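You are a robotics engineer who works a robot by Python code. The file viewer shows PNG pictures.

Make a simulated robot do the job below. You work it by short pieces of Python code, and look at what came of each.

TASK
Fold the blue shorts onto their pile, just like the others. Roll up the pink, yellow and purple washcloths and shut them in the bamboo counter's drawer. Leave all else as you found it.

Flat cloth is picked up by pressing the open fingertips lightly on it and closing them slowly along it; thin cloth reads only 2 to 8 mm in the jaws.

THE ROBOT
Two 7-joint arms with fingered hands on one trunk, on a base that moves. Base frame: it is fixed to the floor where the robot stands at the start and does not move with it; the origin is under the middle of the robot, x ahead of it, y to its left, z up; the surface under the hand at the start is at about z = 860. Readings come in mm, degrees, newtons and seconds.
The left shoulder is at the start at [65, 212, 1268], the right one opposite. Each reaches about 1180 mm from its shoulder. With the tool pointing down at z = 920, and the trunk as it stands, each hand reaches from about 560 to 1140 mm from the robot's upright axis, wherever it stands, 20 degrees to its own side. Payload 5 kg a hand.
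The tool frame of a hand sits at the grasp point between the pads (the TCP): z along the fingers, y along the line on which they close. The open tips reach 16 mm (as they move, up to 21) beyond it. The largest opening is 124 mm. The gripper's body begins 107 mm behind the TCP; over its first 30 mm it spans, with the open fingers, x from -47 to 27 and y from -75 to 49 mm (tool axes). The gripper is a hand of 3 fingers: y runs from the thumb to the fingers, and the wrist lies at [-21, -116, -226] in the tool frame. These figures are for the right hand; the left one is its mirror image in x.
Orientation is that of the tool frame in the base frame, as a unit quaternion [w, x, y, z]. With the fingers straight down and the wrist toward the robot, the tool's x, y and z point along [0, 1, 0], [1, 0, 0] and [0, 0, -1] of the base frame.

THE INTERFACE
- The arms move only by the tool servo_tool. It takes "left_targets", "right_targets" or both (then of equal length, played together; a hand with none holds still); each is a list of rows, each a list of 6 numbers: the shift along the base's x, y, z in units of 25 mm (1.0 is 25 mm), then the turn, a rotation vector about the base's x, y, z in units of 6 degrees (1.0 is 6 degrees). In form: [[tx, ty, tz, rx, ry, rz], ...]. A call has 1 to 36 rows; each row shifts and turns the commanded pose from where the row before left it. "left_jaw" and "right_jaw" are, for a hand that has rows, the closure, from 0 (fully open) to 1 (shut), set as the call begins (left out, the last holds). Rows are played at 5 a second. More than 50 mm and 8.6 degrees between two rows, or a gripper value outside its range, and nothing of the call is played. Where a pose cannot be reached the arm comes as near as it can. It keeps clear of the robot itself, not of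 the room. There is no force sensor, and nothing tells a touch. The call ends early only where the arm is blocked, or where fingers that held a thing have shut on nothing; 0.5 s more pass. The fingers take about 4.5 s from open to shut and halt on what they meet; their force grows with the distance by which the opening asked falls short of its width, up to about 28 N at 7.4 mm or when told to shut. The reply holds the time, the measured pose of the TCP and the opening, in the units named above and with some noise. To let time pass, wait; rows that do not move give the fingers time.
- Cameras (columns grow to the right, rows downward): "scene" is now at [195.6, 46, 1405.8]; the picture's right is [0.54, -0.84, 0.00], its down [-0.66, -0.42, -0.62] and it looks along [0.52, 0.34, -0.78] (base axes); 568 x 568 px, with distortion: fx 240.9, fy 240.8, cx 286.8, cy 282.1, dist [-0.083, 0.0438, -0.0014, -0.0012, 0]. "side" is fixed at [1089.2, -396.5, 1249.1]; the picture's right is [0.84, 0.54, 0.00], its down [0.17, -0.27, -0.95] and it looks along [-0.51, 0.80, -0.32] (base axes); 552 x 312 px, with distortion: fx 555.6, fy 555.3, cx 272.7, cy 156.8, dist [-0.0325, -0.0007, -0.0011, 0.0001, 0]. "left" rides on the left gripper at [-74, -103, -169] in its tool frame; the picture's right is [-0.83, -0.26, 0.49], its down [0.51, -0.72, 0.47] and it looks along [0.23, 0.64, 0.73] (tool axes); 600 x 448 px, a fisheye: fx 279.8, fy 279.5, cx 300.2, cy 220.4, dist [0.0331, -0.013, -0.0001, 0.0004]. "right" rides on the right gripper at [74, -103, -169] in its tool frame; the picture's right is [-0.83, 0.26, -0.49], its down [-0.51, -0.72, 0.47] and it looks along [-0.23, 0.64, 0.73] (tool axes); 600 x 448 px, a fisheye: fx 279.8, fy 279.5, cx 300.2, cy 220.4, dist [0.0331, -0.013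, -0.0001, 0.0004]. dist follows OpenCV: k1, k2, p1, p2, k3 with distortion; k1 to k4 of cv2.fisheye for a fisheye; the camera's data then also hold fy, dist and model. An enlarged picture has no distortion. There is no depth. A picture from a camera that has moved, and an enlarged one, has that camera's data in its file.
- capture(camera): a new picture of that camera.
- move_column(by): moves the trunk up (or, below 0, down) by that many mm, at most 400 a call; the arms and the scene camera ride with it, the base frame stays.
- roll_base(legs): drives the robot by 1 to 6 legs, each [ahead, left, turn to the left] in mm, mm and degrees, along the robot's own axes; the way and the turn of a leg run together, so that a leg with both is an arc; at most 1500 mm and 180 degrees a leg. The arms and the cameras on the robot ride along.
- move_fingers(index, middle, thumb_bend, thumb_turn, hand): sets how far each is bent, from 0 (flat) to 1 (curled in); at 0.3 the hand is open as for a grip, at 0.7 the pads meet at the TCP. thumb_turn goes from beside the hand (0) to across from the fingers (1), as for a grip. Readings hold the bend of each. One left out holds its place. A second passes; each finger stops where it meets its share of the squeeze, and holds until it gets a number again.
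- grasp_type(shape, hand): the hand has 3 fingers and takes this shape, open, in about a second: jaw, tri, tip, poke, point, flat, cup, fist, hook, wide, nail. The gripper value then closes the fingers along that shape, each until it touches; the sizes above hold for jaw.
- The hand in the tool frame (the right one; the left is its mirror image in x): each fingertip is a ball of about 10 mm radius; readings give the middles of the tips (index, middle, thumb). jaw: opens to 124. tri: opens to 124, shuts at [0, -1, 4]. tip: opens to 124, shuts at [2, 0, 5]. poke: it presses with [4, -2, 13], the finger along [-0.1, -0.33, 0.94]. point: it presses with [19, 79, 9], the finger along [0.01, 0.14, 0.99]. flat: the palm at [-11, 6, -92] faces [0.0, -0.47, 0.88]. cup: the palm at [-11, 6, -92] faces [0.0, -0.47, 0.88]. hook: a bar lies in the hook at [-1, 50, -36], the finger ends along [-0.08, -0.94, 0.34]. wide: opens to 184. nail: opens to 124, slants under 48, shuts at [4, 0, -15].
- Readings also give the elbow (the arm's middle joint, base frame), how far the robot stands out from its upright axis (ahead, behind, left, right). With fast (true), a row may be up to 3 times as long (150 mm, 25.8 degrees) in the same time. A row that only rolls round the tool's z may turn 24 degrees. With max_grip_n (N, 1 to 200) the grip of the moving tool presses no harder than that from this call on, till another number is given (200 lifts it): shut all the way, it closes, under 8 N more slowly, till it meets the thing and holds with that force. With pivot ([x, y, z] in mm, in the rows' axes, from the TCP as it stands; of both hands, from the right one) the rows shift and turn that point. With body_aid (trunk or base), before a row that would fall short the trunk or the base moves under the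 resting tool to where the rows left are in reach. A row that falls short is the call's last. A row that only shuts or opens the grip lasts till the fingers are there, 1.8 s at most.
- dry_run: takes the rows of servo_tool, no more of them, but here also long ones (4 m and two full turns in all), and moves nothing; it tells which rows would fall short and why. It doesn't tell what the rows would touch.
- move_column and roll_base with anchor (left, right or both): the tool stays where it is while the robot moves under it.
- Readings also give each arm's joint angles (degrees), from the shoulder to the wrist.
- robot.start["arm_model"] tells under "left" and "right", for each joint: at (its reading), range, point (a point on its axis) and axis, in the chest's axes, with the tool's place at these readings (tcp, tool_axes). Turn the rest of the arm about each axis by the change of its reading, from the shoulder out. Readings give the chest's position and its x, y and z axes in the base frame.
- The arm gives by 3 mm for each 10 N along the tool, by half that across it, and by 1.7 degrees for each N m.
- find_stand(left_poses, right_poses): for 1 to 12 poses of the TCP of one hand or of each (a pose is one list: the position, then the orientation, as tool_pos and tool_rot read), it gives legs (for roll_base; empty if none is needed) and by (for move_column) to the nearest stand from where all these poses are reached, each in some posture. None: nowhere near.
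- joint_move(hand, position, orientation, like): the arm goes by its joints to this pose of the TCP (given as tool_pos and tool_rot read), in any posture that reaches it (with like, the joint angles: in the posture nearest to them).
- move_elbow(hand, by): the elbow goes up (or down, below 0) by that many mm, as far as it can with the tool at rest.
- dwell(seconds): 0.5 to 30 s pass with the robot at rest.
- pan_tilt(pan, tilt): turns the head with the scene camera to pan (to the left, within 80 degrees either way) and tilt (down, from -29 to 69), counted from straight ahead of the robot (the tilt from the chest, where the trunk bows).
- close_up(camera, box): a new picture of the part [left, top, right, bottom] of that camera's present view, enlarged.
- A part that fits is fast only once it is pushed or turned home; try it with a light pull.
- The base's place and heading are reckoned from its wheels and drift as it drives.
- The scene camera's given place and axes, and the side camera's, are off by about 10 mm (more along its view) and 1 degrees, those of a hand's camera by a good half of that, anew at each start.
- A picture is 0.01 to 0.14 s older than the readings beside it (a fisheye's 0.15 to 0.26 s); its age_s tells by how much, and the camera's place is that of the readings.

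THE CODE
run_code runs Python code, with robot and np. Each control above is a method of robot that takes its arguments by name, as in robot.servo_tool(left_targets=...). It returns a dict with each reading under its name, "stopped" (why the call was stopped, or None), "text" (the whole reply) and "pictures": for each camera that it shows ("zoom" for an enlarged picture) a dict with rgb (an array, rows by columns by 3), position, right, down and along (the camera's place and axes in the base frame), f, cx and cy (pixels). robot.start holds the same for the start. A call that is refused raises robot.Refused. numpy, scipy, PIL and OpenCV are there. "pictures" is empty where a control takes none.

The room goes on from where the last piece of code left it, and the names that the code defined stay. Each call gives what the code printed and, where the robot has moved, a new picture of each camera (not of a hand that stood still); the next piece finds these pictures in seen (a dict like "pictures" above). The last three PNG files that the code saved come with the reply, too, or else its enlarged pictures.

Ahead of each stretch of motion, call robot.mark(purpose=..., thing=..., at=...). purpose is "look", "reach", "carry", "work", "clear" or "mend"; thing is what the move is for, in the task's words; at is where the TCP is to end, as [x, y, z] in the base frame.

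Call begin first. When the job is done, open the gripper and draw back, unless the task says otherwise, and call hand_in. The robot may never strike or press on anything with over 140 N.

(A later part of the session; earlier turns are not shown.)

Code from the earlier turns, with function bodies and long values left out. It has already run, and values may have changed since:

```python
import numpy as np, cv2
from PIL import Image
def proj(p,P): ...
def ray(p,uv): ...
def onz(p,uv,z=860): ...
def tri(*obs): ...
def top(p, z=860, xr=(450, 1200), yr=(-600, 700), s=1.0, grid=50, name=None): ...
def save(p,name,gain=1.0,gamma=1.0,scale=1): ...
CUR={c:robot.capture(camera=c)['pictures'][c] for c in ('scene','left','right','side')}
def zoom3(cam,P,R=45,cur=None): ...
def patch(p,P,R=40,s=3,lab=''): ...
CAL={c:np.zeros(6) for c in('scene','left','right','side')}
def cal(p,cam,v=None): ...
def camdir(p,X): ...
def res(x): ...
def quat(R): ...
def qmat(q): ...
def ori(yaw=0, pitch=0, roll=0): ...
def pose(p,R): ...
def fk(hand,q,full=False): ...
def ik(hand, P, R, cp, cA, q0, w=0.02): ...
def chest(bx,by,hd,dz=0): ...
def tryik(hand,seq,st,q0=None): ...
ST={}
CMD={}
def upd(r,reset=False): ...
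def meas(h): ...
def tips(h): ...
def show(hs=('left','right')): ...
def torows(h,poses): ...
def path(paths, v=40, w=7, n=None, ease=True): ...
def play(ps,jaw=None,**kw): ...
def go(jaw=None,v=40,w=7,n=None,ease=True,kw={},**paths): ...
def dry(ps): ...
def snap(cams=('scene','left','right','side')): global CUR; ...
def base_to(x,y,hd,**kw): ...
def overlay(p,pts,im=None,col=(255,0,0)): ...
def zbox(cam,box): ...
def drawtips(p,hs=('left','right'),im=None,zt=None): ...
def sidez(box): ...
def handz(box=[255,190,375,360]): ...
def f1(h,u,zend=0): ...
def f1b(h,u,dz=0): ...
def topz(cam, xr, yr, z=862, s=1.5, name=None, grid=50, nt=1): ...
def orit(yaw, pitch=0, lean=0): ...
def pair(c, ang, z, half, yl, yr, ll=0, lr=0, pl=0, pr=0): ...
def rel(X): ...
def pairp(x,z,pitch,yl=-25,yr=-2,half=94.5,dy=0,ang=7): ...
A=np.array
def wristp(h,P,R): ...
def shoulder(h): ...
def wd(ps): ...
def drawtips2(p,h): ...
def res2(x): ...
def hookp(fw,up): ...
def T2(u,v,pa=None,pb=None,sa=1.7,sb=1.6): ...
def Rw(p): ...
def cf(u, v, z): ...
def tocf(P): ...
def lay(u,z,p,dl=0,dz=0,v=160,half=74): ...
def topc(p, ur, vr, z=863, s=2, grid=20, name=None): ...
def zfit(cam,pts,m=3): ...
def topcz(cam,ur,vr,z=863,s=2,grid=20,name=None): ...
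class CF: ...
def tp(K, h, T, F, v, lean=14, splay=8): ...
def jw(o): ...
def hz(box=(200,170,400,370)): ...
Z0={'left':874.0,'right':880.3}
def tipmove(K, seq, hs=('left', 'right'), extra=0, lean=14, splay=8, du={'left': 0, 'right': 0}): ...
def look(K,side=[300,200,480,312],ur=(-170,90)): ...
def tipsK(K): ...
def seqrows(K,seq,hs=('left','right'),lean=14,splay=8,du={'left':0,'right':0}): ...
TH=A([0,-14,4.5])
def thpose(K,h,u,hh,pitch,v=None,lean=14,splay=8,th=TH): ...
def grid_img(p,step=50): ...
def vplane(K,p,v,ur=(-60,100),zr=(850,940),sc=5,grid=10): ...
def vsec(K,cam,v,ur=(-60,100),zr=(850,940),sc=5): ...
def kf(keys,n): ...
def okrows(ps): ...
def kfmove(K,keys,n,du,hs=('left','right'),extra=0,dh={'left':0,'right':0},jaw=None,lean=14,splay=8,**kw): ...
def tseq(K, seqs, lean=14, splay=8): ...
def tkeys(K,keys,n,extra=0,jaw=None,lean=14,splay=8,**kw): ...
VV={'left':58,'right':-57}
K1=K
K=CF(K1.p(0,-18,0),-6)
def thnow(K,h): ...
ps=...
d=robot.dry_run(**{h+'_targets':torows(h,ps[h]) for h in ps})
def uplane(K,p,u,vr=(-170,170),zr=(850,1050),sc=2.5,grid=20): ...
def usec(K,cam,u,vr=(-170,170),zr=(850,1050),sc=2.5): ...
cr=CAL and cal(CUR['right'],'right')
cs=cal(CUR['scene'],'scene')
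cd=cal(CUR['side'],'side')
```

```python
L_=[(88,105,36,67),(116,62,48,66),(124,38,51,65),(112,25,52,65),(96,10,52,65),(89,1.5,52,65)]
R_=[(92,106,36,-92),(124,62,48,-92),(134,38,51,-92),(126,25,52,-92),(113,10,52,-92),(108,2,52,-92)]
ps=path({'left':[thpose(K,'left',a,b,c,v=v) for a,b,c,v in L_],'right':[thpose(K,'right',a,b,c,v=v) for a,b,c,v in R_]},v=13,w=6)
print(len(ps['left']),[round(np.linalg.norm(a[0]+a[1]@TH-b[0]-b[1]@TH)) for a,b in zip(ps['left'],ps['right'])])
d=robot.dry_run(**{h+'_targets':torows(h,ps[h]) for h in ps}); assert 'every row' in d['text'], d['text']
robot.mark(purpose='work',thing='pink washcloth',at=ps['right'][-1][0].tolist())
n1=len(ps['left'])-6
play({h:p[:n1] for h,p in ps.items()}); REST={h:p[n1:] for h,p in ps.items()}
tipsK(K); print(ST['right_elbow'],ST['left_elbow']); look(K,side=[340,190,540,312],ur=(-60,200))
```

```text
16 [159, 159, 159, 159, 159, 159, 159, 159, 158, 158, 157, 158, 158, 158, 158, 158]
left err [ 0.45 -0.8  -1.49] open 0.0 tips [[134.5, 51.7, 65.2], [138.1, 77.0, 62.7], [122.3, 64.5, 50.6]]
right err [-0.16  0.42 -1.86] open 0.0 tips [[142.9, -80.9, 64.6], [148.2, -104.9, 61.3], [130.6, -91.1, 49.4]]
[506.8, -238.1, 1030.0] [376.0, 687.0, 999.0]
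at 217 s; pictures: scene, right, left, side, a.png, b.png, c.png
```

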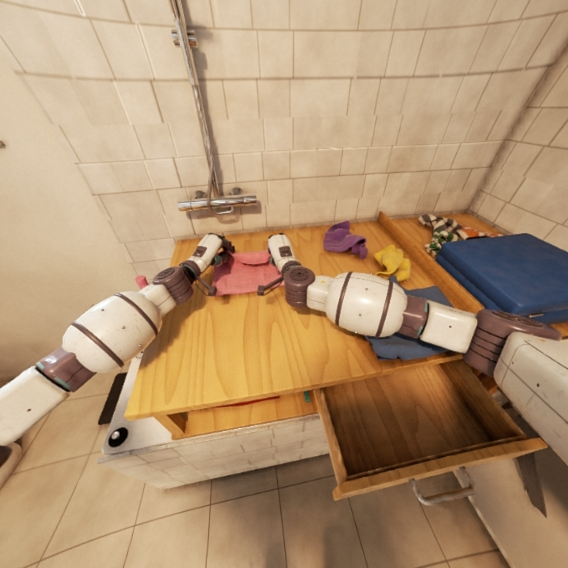

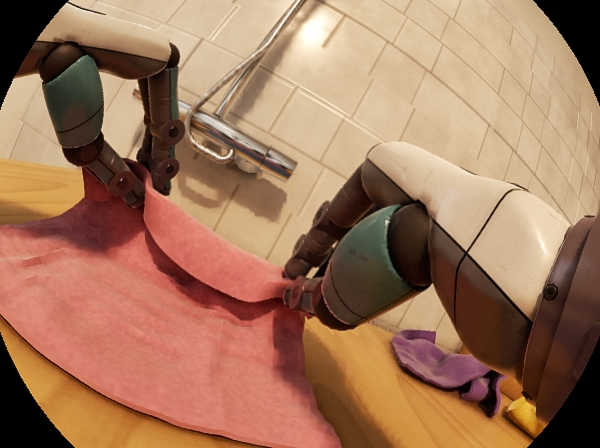

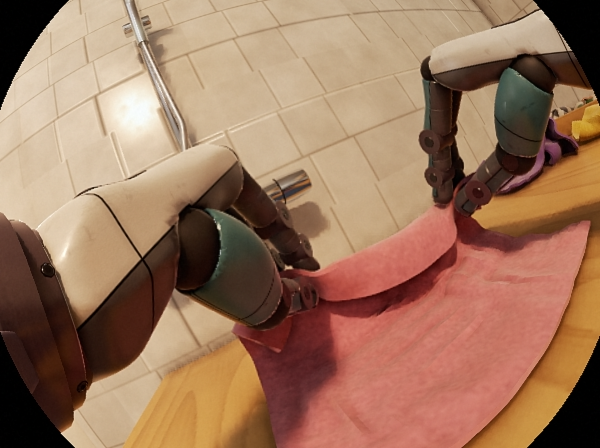

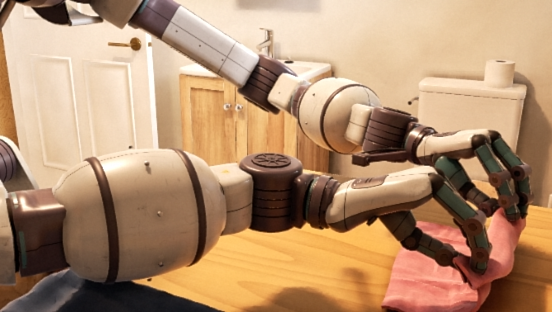

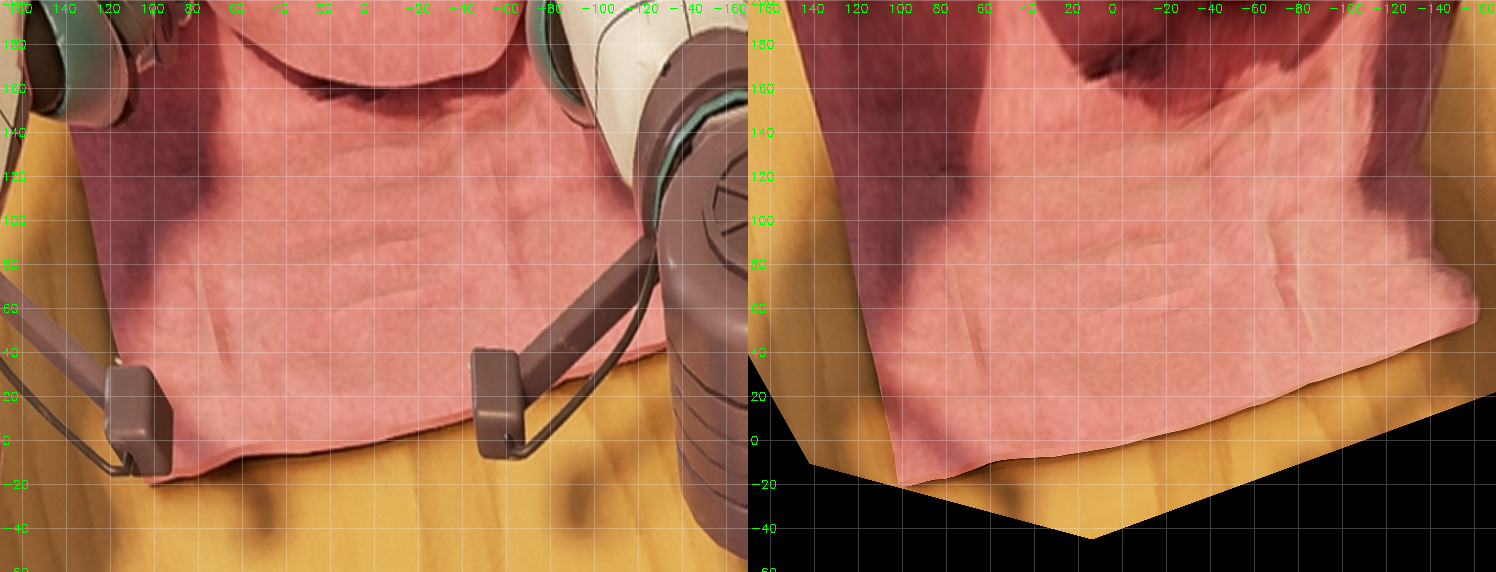

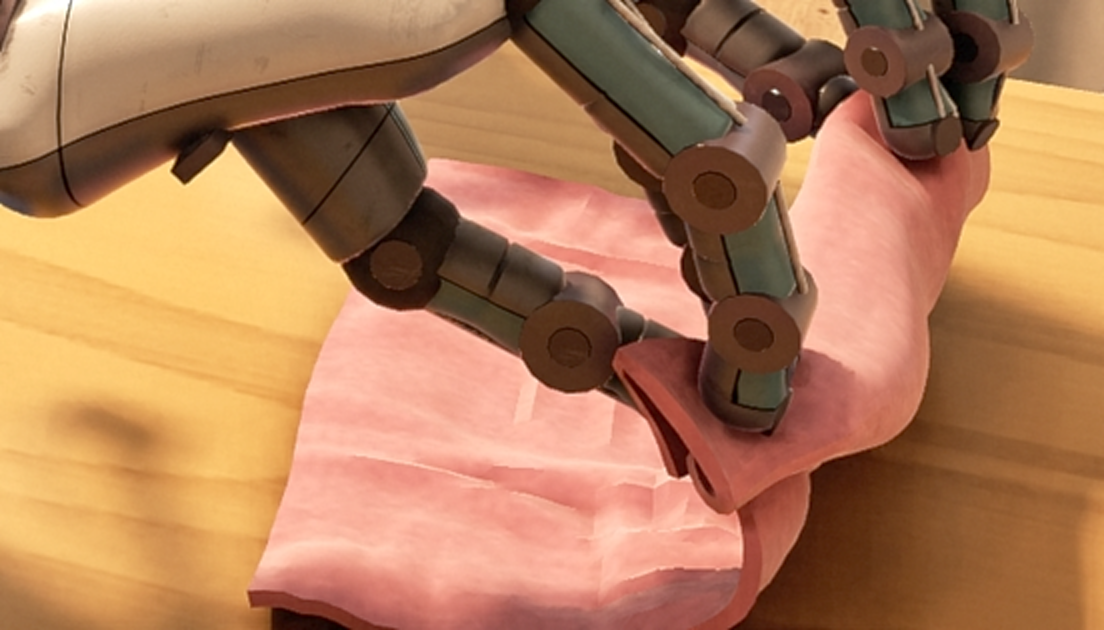

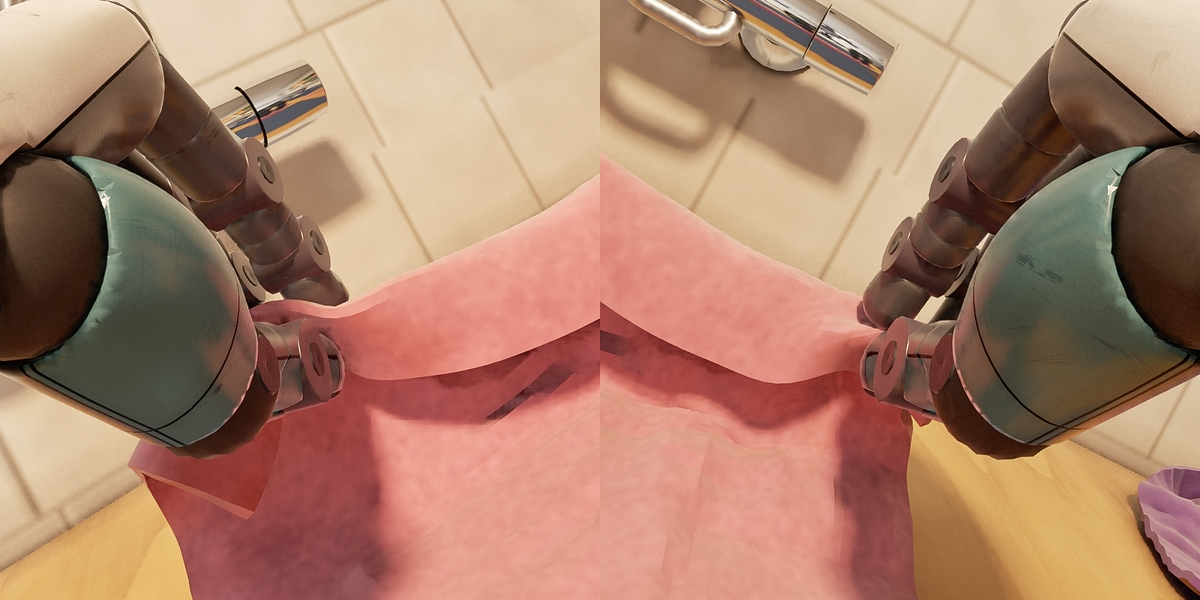

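```python
def vsec2(K,v,ur,zr,cams=('scene','left','right'),sc=5):
    ims=[vsec(K,c,v,ur,zr,sc) for c in cams]; return np.hstack(ims+[(ims[0]*0.5+ims[-1]*0.5).astype(np.uint8)])
Image.fromarray(np.vstack([vsec2(K,-15,(80,180),(860,950),sc=4.5),vsec2(K,25,(80,180),(860,950),sc=4.5)])).save('a.png')
show()
```

```text
t 217.4 stopped None base [58.7, 182.7, 7.5] chest [106.6, 188.7, 1274.6]
left [985.7 359.8 936.2] err [ 0.45 -0.8  -1.49] rot err [-0.1  -0.07  0.04] open 0.0 bend [0.69, 0.71, 0.7, 1.0] 
   tips [[-9.8, 8.6, 6.7], [15.6, 5.5, 4.8], [-0.1, -11.9, 3.7]] world [[992.0, 346.9, 939.2], [998.2, 371.7, 936.7], [981.2, 360.9, 924.6]] 
   q [71.6, 34.8, -57.2, 85.2, -18.4, -11.1, 76.8] elbow [376.0, 687.0, 999.0]
right [978.  205.1 942.1] err [-0.16  0.42 -1.86] rot err [0.08 0.32 0.21] open 0.0 bend [0.7, 0.7, 0.69, 1.0] 
   tips [[7.6, 8.2, 6.1], [-17.1, 5.6, 6.2], [0.4, -12.6, 4.3]] world [[986.5, 214.2, 944.9], [989.2, 189.7, 941.6], [973.2, 205.3, 929.7]] 
   q [77.2, 37.3, -71.4, 96.8, -28.3, -52.3, 94.0] elbow [506.8, -238.1, 1030.0]
at 217 s; pictures: a.png
```

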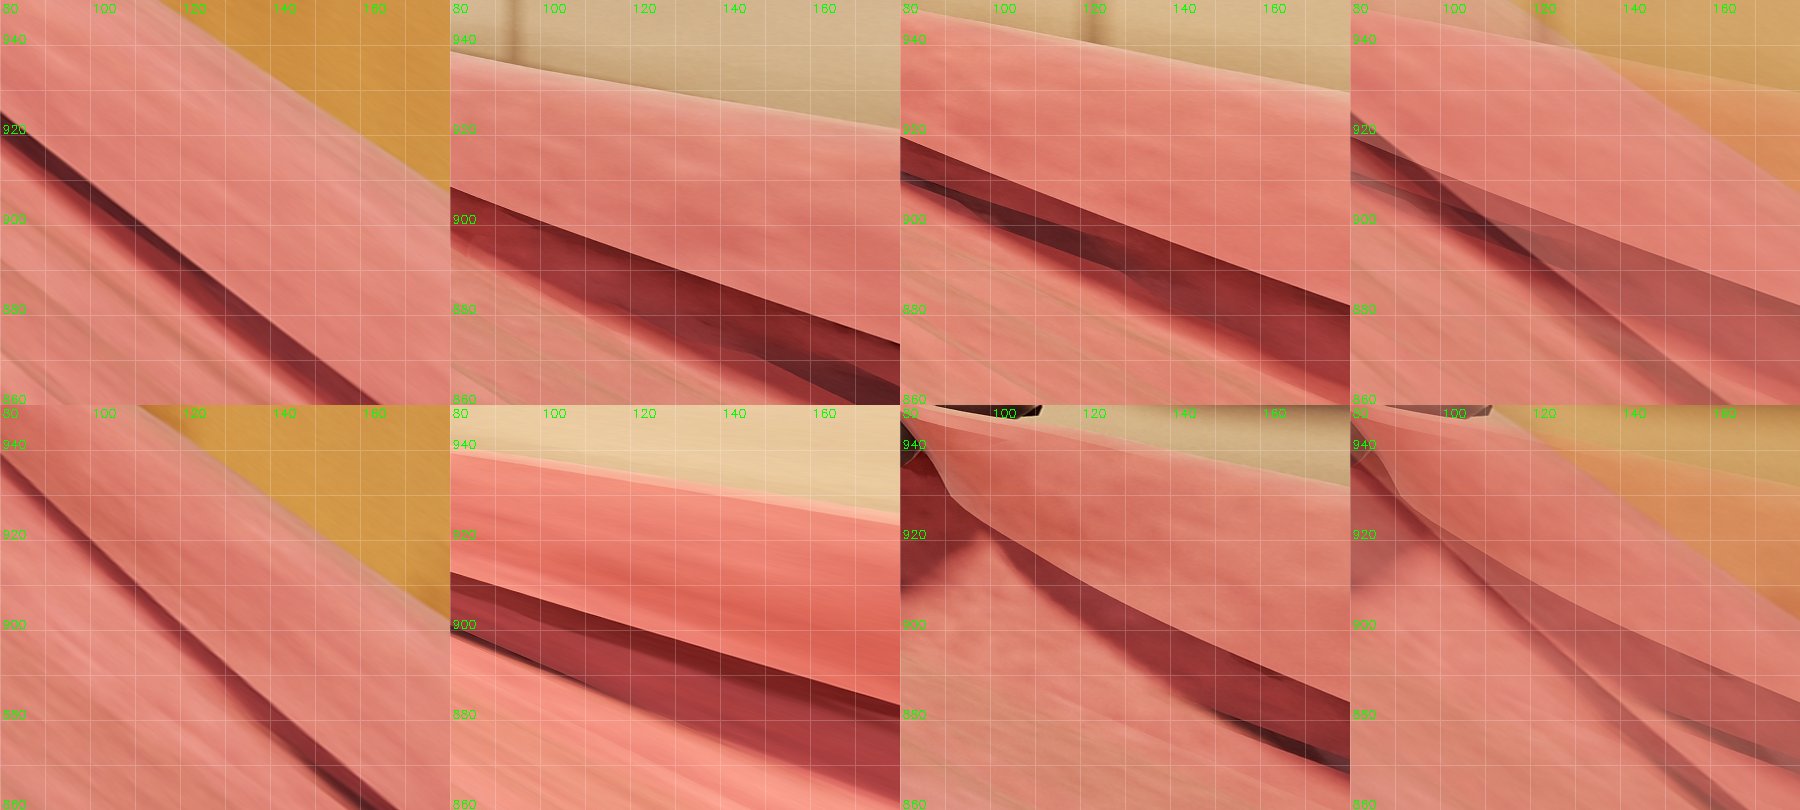

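```python
robot.mark(purpose='work',thing='pink washcloth',at=K.p(135,-100,935).tolist())
r=upd(robot.move_elbow(hand='right',by=80)); print(r['stopped'], ST['right_elbow'], ST['right_joint angles'])
print({h:thnow(K,h) for h in VV})
ps=path({'left':[thpose(K,'left',123,45,53,v=73)],'right':[thpose(K,'right',133,45,53,v=-100)]},v=3,w=6)
play(ps); print(ST['right_fingertips'],ST['left_fingertips'])
C=snap(); Image.fromarray(vsec2(K,-15,(80,180),(860,950),sc=4.5)).save('a.png'); save(zbox('side',[400,200,552,312]),'b.png',scale=1.6,gamma=0.8)
```

```text
None [541.0, -243.9, 1103.1] [90.0, 38.9, -89.6, 96.6, -26.5, -57.4, 106.4]
{'left': (np.float64(121.0), np.float64(65.4), np.float64(50.0)), 'right': (np.float64(130.3), np.float64(-92.0), np.float64(50.0))}
[[7.6, 8.2, 6.1], [-17.1, 5.6, 6.2], [-0.5, -12.3, 3.1]] [[-9.8, 8.6, 6.7], [15.6, 5.5, 4.8], [-0.1, -11.9, 3.7]]
at 220 s; pictures: scene, right, left, side, a.png, b.png
```

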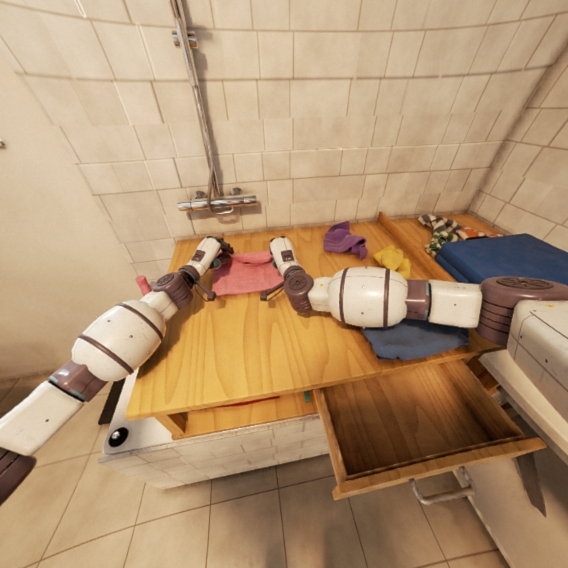

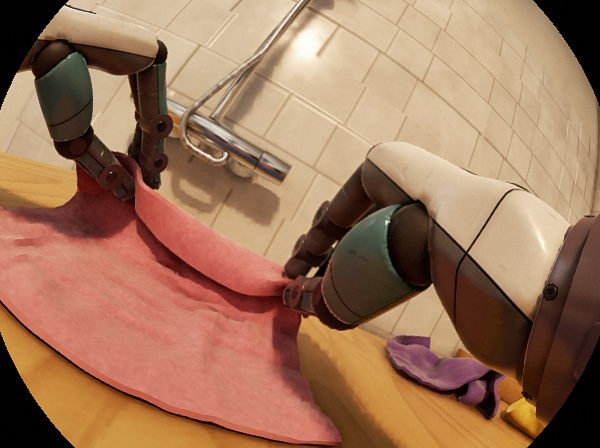

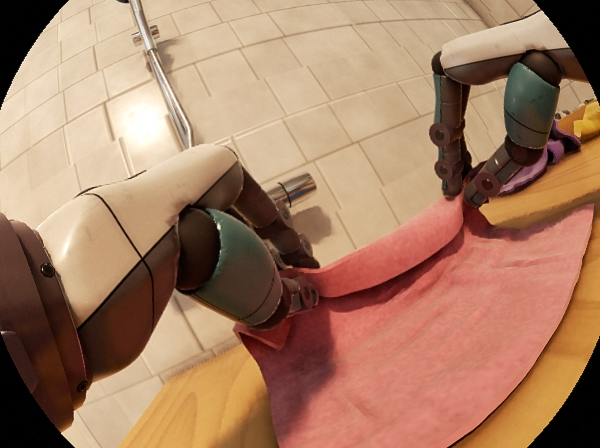

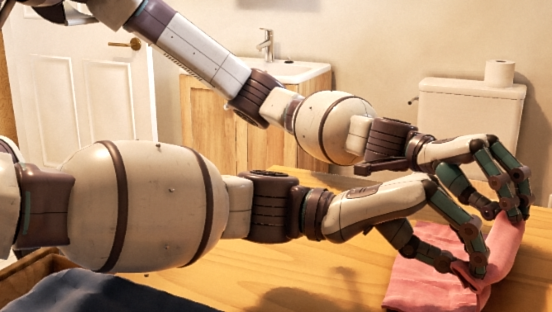

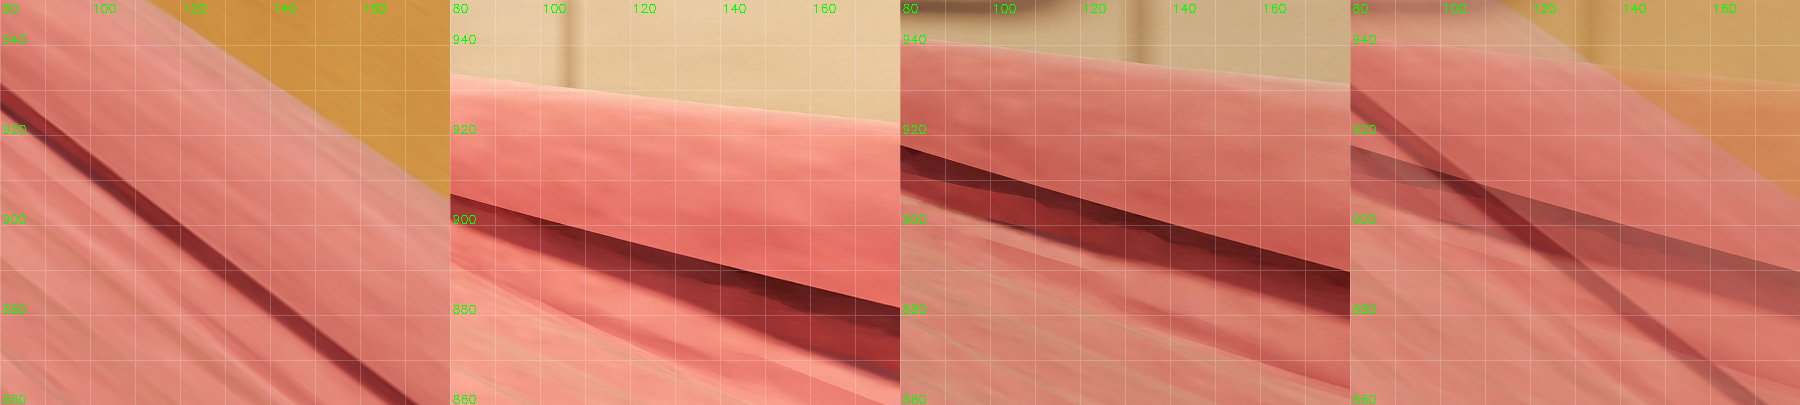

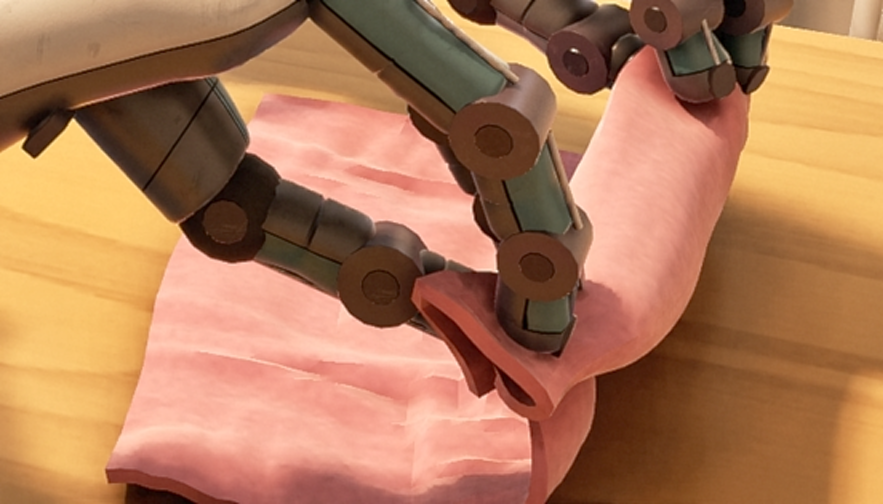

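```python
L_=[(117,26,53,75),(109,9,53,75),(98,3,53,72),(87,1.5,52,68)]
R_=[(129,26,53,-102),(123,9,53,-102),(114,3,53,-99),(105,2,52,-95)]
ps=path({'left':[thpose(K,'left',a,b,c,v=v) for a,b,c,v in L_],'right':[thpose(K,'right',a,b,c,v=v) for a,b,c,v in R_]},v=8,w=6)
d=robot.dry_run(**{h+'_targets':torows(h,ps[h]) for h in ps}); assert 'every row' in d['text'], d['text']
robot.mark(purpose='work',thing='pink washcloth',at=ps['right'][-1][0].tolist())
play(ps); tipsK(K); print(ST['right_elbow'],ST['left_elbow']); look(K,side=[370,200,540,312],ur=(-60,200))
```

```text
STOPPED stopped in row 8 (left hand): the arm was blocked; the commanded pose is now the measured one
clock: 222.5
left_tool_pos: [975.3, 370.5, 910.6]
left_tool_rot: [0.39, 0.73, 0.5, 0.253]
left_opening: 0.0
left_shape: jaw
left_bend: [0.69, 0.71, 0.7, 1.0]
left_fingertips: [[-9.8, 8.6, 6.7], [15.6, 5.5, 4.8], [-0.1, -11.9, 3.7]]
left_joint angles: [61.3, 30.1, -44.2, 83.3, -26.9, -3.8, 72.9]
left_elbow: [341.1, 651.8, 938.9]
right_tool_pos: [963.2, 202.6, 901.3]
right_tool_rot: [0.278, 0.575, 0.679, 0.362]
right_opening: 0.0
right_shape: jaw
right_bend: [0.7, 0.7, 0.69, 1.0]
right_fingertips: [[8.5, 7.0, 4.6], [-17.1, 5.6, 6.2], [-0.5, -12.3, 3.1]]
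right_joint angles: [85.5, 38.3, -90.0, 94.7, -36.5, -58.4, 111.5]
right_elbow: [529.1, -241.1, 1071.9]
left joints allow a turn about the tool's z of: [280.0, -220.0]
right joints allow a turn about the tool's z of: [180.0, -310.0]
trunk travel left (down, up): [-459.0, 105.0]
robot x, y, heading: [58.3, 182.6, 7.5]
stands out: [970.0, 260.0, 530.0, 560.0]
chest position: [104.5, 188.1, 1274.8]
chest axes: [[0.9009, 0.116, -0.4182], [-0.1276, 0.9918, 0.0003], [0.4148, 0.0531, 0.9083]]
head pan, tilt: [-10.0, 42.0]
stopped in row 8 (left hand): the arm was blocked; the commanded pose is now the measured one
left err [24.23  3.7  21.2 ] open 0.0 tips [[122.8, 61.2, 40.1], [126.5, 86.5, 38.1], [111.8, 74.1, 24.7]]
right err [11.1 -1.8  5.1] open 0.0 tips [[126.0, -84.6, 24.3], [133.8, -108.9, 21.3], [116.5, -96.2, 9.2]]
[529.1, -241.1, 1071.9] [341.1, 651.8, 938.9]
at 223 s; pictures: scene, right, left, side, a.png, b.png, c.png
```

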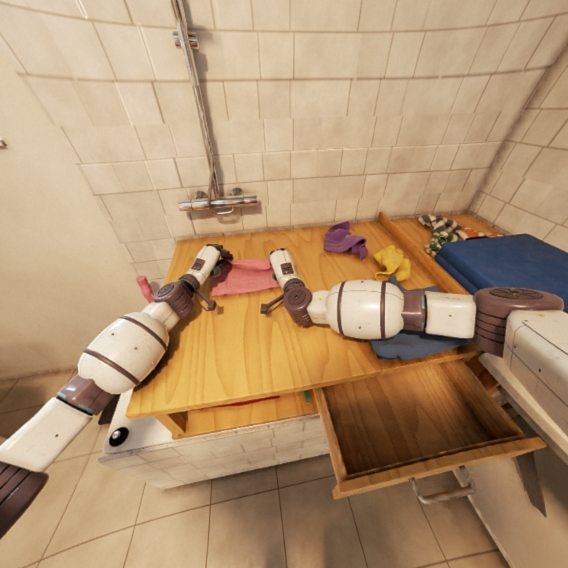

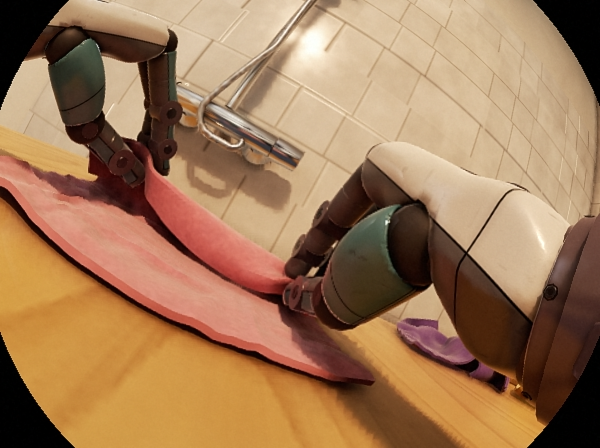

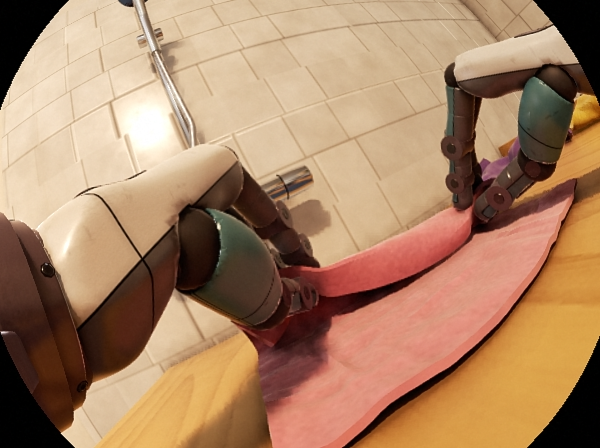

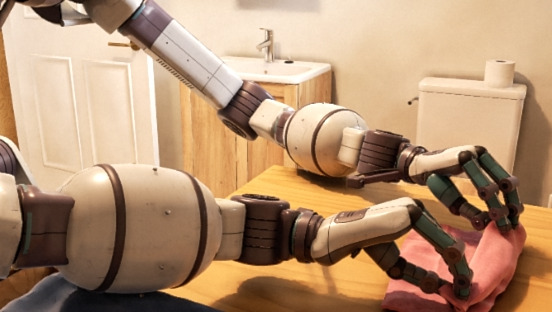

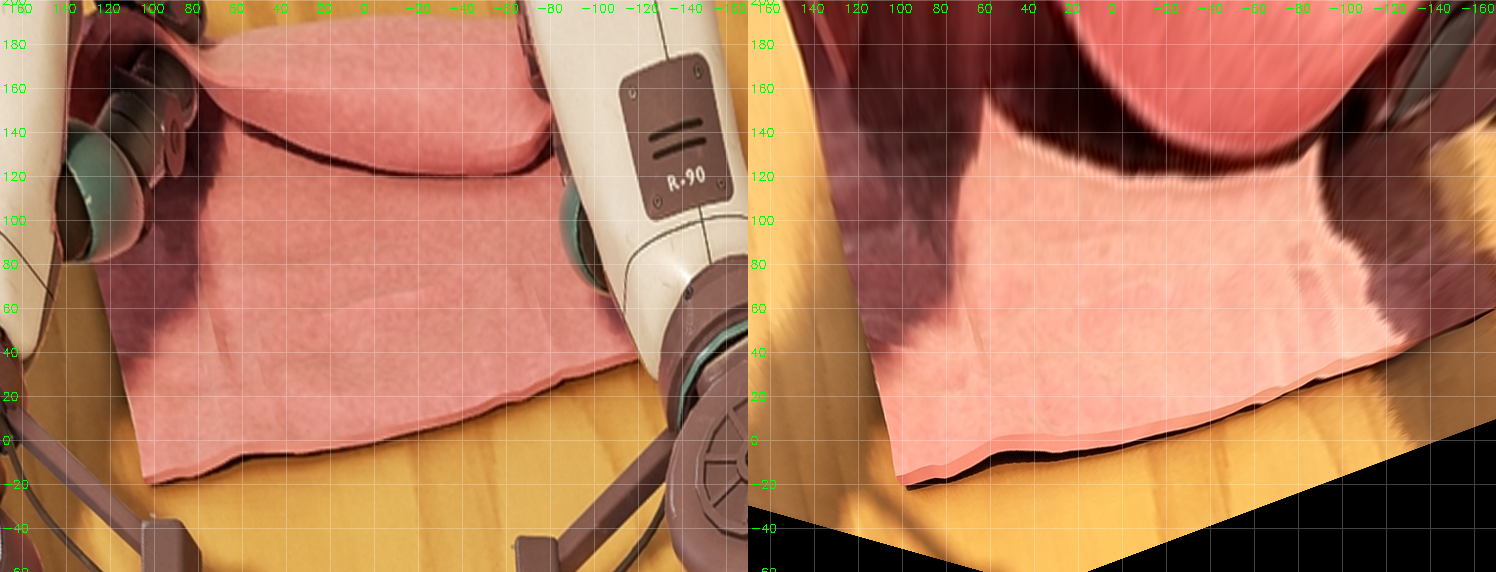

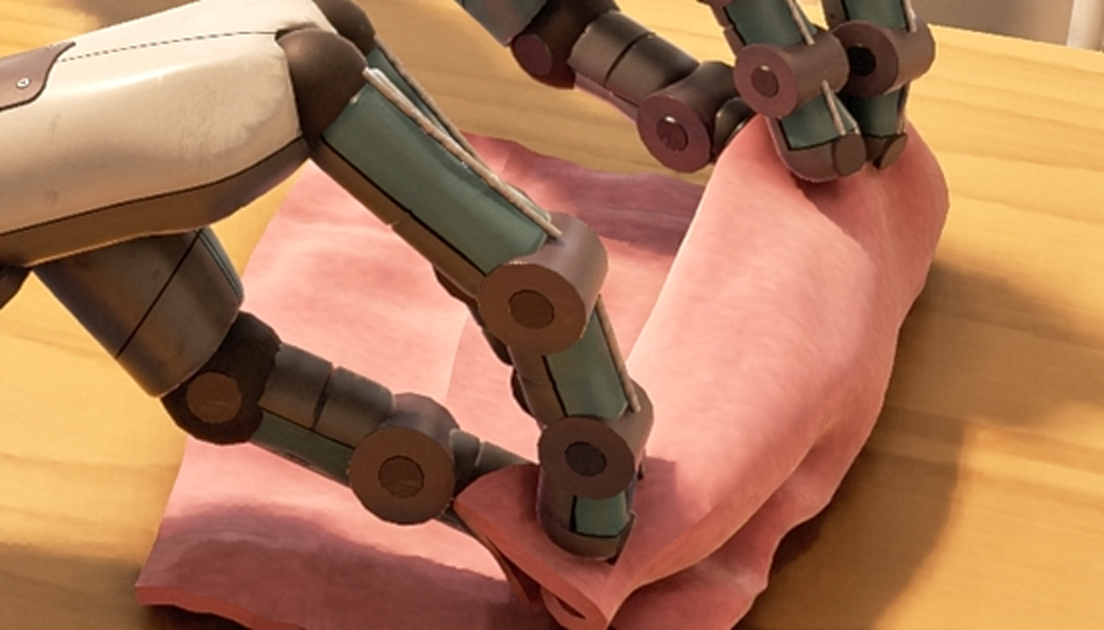

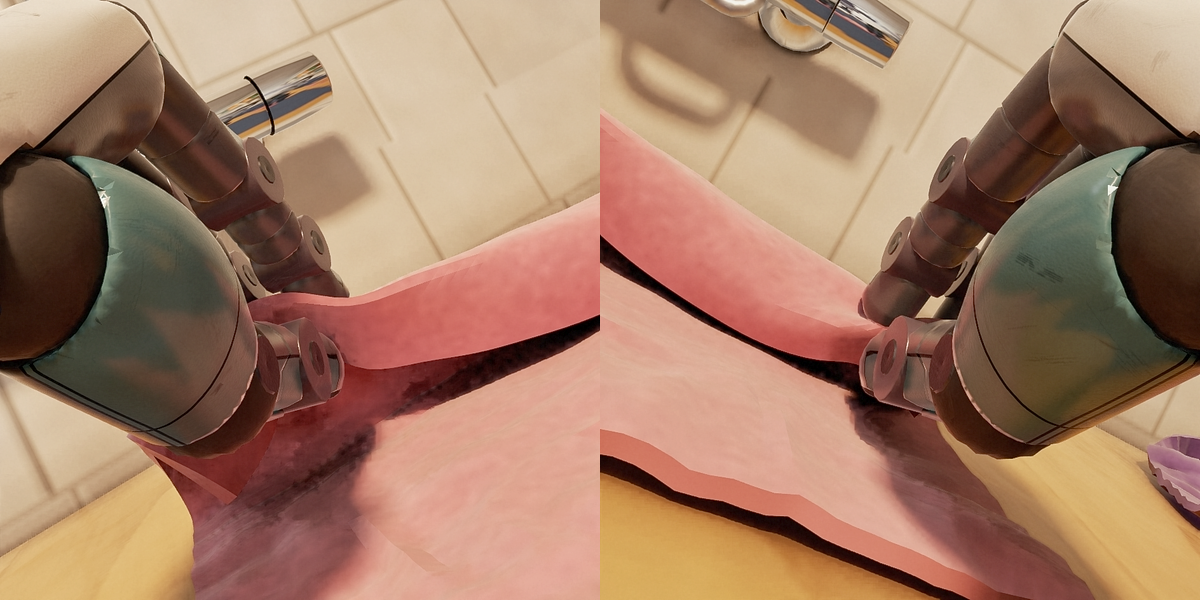

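```python
r=upd(dict(ST),True)
for h in VV:
    P,R=meas(h); w=P+R@A([21 if h=='left' else -21,-116,-226]); e=A(ST[h+'_elbow']); print(h,'wrist',w,'elbow',e,np.linalg.norm(w-e))
cd=cal(robot.capture(camera='side')['pictures']['side'],'side'); im=cv2.resize(cd['rgb'],None,fx=2.5,fy=2.5,interpolation=cv2.INTER_CUBIC)
for h in VV:
    P,R=meas(h); w=P+R@A([21 if h=='left' else -21,-116,-226]); e=A(ST[h+'_elbow'])
    for t in np.linspace(0,1,11):
        X=e+(w-e)*t; uv=proj(cd,X[None])[0]*2.5; rr=80*555.6/((X-cd['position'])@cd['along'])*2.5
        cv2.circle(im,tuple(int(x) for x in uv),3,(0,255,0),-1)
        if abs(t-0.6)<0.01: cv2.circle(im,tuple(int(x) for x in uv),int(rr),(0,255,0),1)
Image.fromarray(im).save('a.png')
```

```text
left wrist [749.46 484.19 942.9 ] elbow [341.1 651.8 938.9] 441.43565510960207
right wrist [720.43 134.23 938.21] elbow [ 529.1 -241.1 1071.9] 441.99151565368254
at 223 s; pictures: a.png
```

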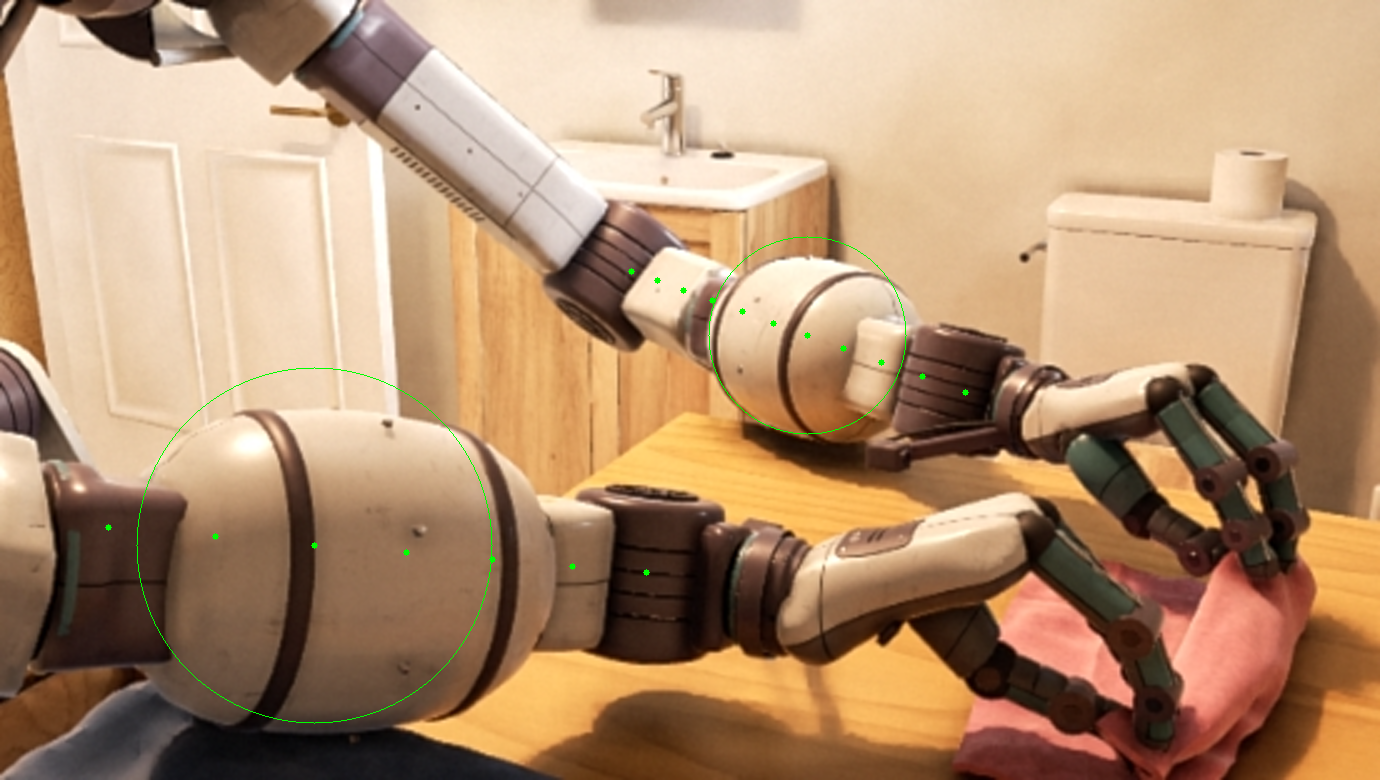

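```python
def fclear():
    for h in('left','right'):
        P,R=meas(h); w=wristp(h,P,R); e=A(ST[h+'_elbow']); b=e+(w-e)*0.64; b2=e+(w-e)*0.8
        print(h,'elbow',np.round(e),'bulge',np.round(b),'low',round(min(b[2]-85,b2[2]-72)),'wrist',np.round(w),'q',ST[h+'_joint angles'])
robot.mark(purpose='mend',thing='pink washcloth',at=meas('left')[0].tolist())
r=upd(robot.move_elbow(hand='left',by=170)); print(r['stopped'])
r=upd(robot.move_elbow(hand='right',by=90)); print(r['stopped']); fclear(); tipsK(K)
C=snap(); topz('scene',(520,900),(-360,60),z=900,s=2,name='a.png')
```

```text
None
None
left elbow [ 417.  721. 1106.] bulge [ 631.  568. 1001.] low 902 wrist [751. 483. 941.] q [91.0, 39.6, -93.7, 83.4, -66.6, -29.1, 144.0]
right elbow [ 570. -223. 1153.] bulge [ 668.    5. 1016.] low 909 wrist [722. 133. 939.] q [100.5, 36.2, -111.1, 94.8, -31.2, -65.7, 123.7]
left err [ 1.8 -2.  -1.4] open 0.0 tips [[124.8, 59.4, 38.7], [128.5, 84.7, 36.6], [113.8, 72.3, 23.3]]
right err [ 2.1 -1.5  0.2] open 0.0 tips [[129.1, -86.8, 25.3], [136.0, -110.2, 21.5], [118.7, -97.5, 9.4]]
at 227 s; pictures: scene, side, a.png
```

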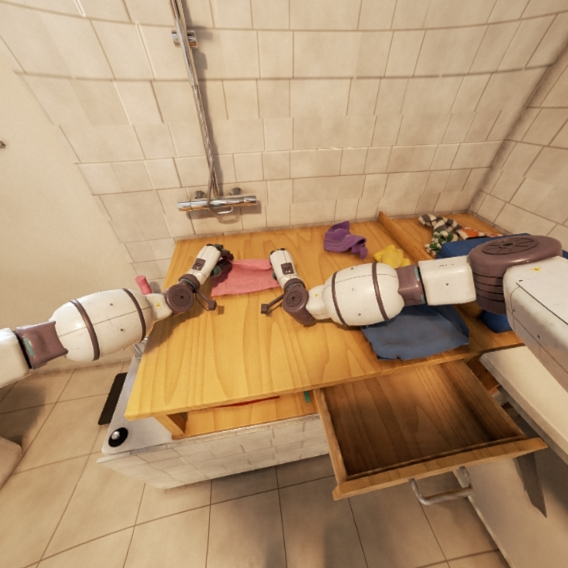

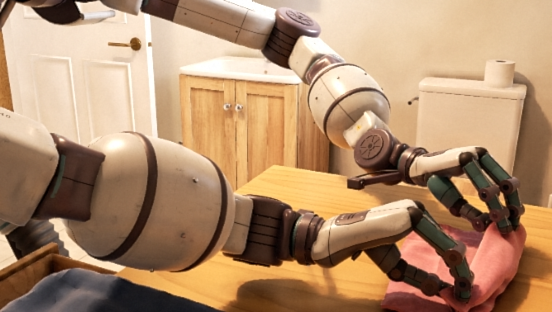

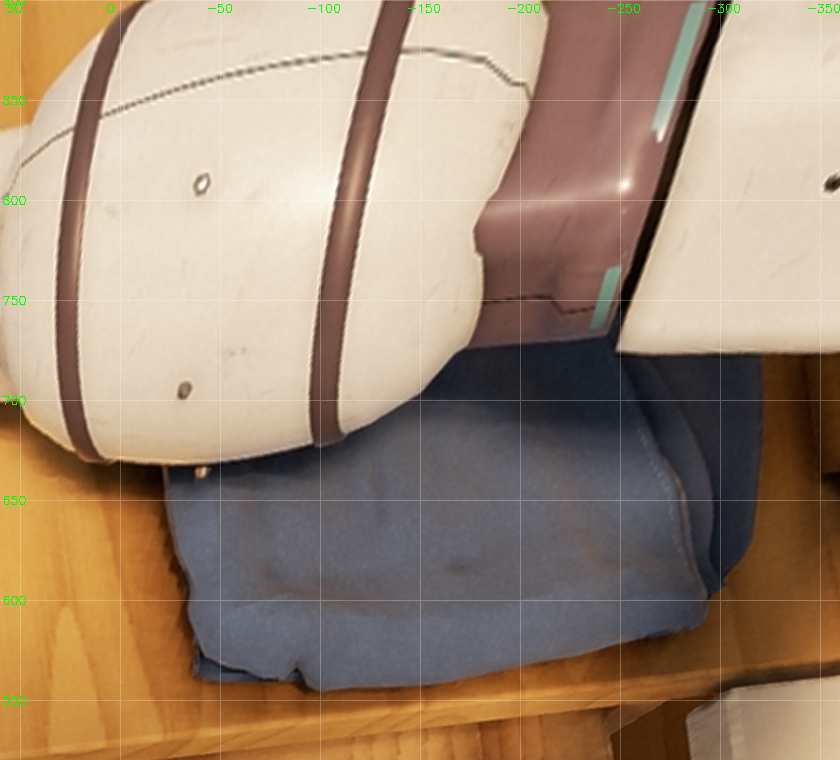

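```python
L_=[(104,13,51,73),(94,4,50,71),(84,1.5,49,68)]
R_=[(114,6,52,-98),(108,3,51,-97),(101,2,50,-95)]
ps=path({'left':[thpose(K,'left',a,b,c,v=v) for a,b,c,v in L_],'right':[thpose(K,'right',a,b,c,v=v) for a,b,c,v in R_]},v=7,w=6)
d=robot.dry_run(**{h+'_targets':torows(h,ps[h]) for h in ps}); assert 'every row' in d['text'], d['text']
robot.mark(purpose='work',thing='pink washcloth',at=ps['right'][-1][0].tolist())
play(ps); tipsK(K); fclear(); look(K,side=[370,210,540,312],ur=(-60,200))
```

```text
left err [ 1.8  -0.24 -0.74] open 0.0 tips [[98.8, 55.0, 17.3], [102.5, 80.2, 14.7], [86.5, 67.7, 2.9]]
right err [ 2.9  -2.47 -0.13] open 0.0 tips [[115.3, -86.6, 18.5], [121.9, -110.6, 15.3], [104.1, -97.3, 2.8]]
left elbow [ 406.  733. 1110.] bulge [ 613.  572. 1002.] low 903 wrist [729. 482. 941.] q [91.1, 41.4, -95.1, 87.2, -58.3, -27.4, 138.1]
right elbow [ 570. -225. 1157.] bulge [ 659.    8. 1022.] low 916 wrist [710. 138. 945.] q [100.9, 36.5, -111.4, 97.0, -27.3, -66.6, 122.0]
at 229 s; pictures: scene, right, left, side, a.png, b.png, c.png
```

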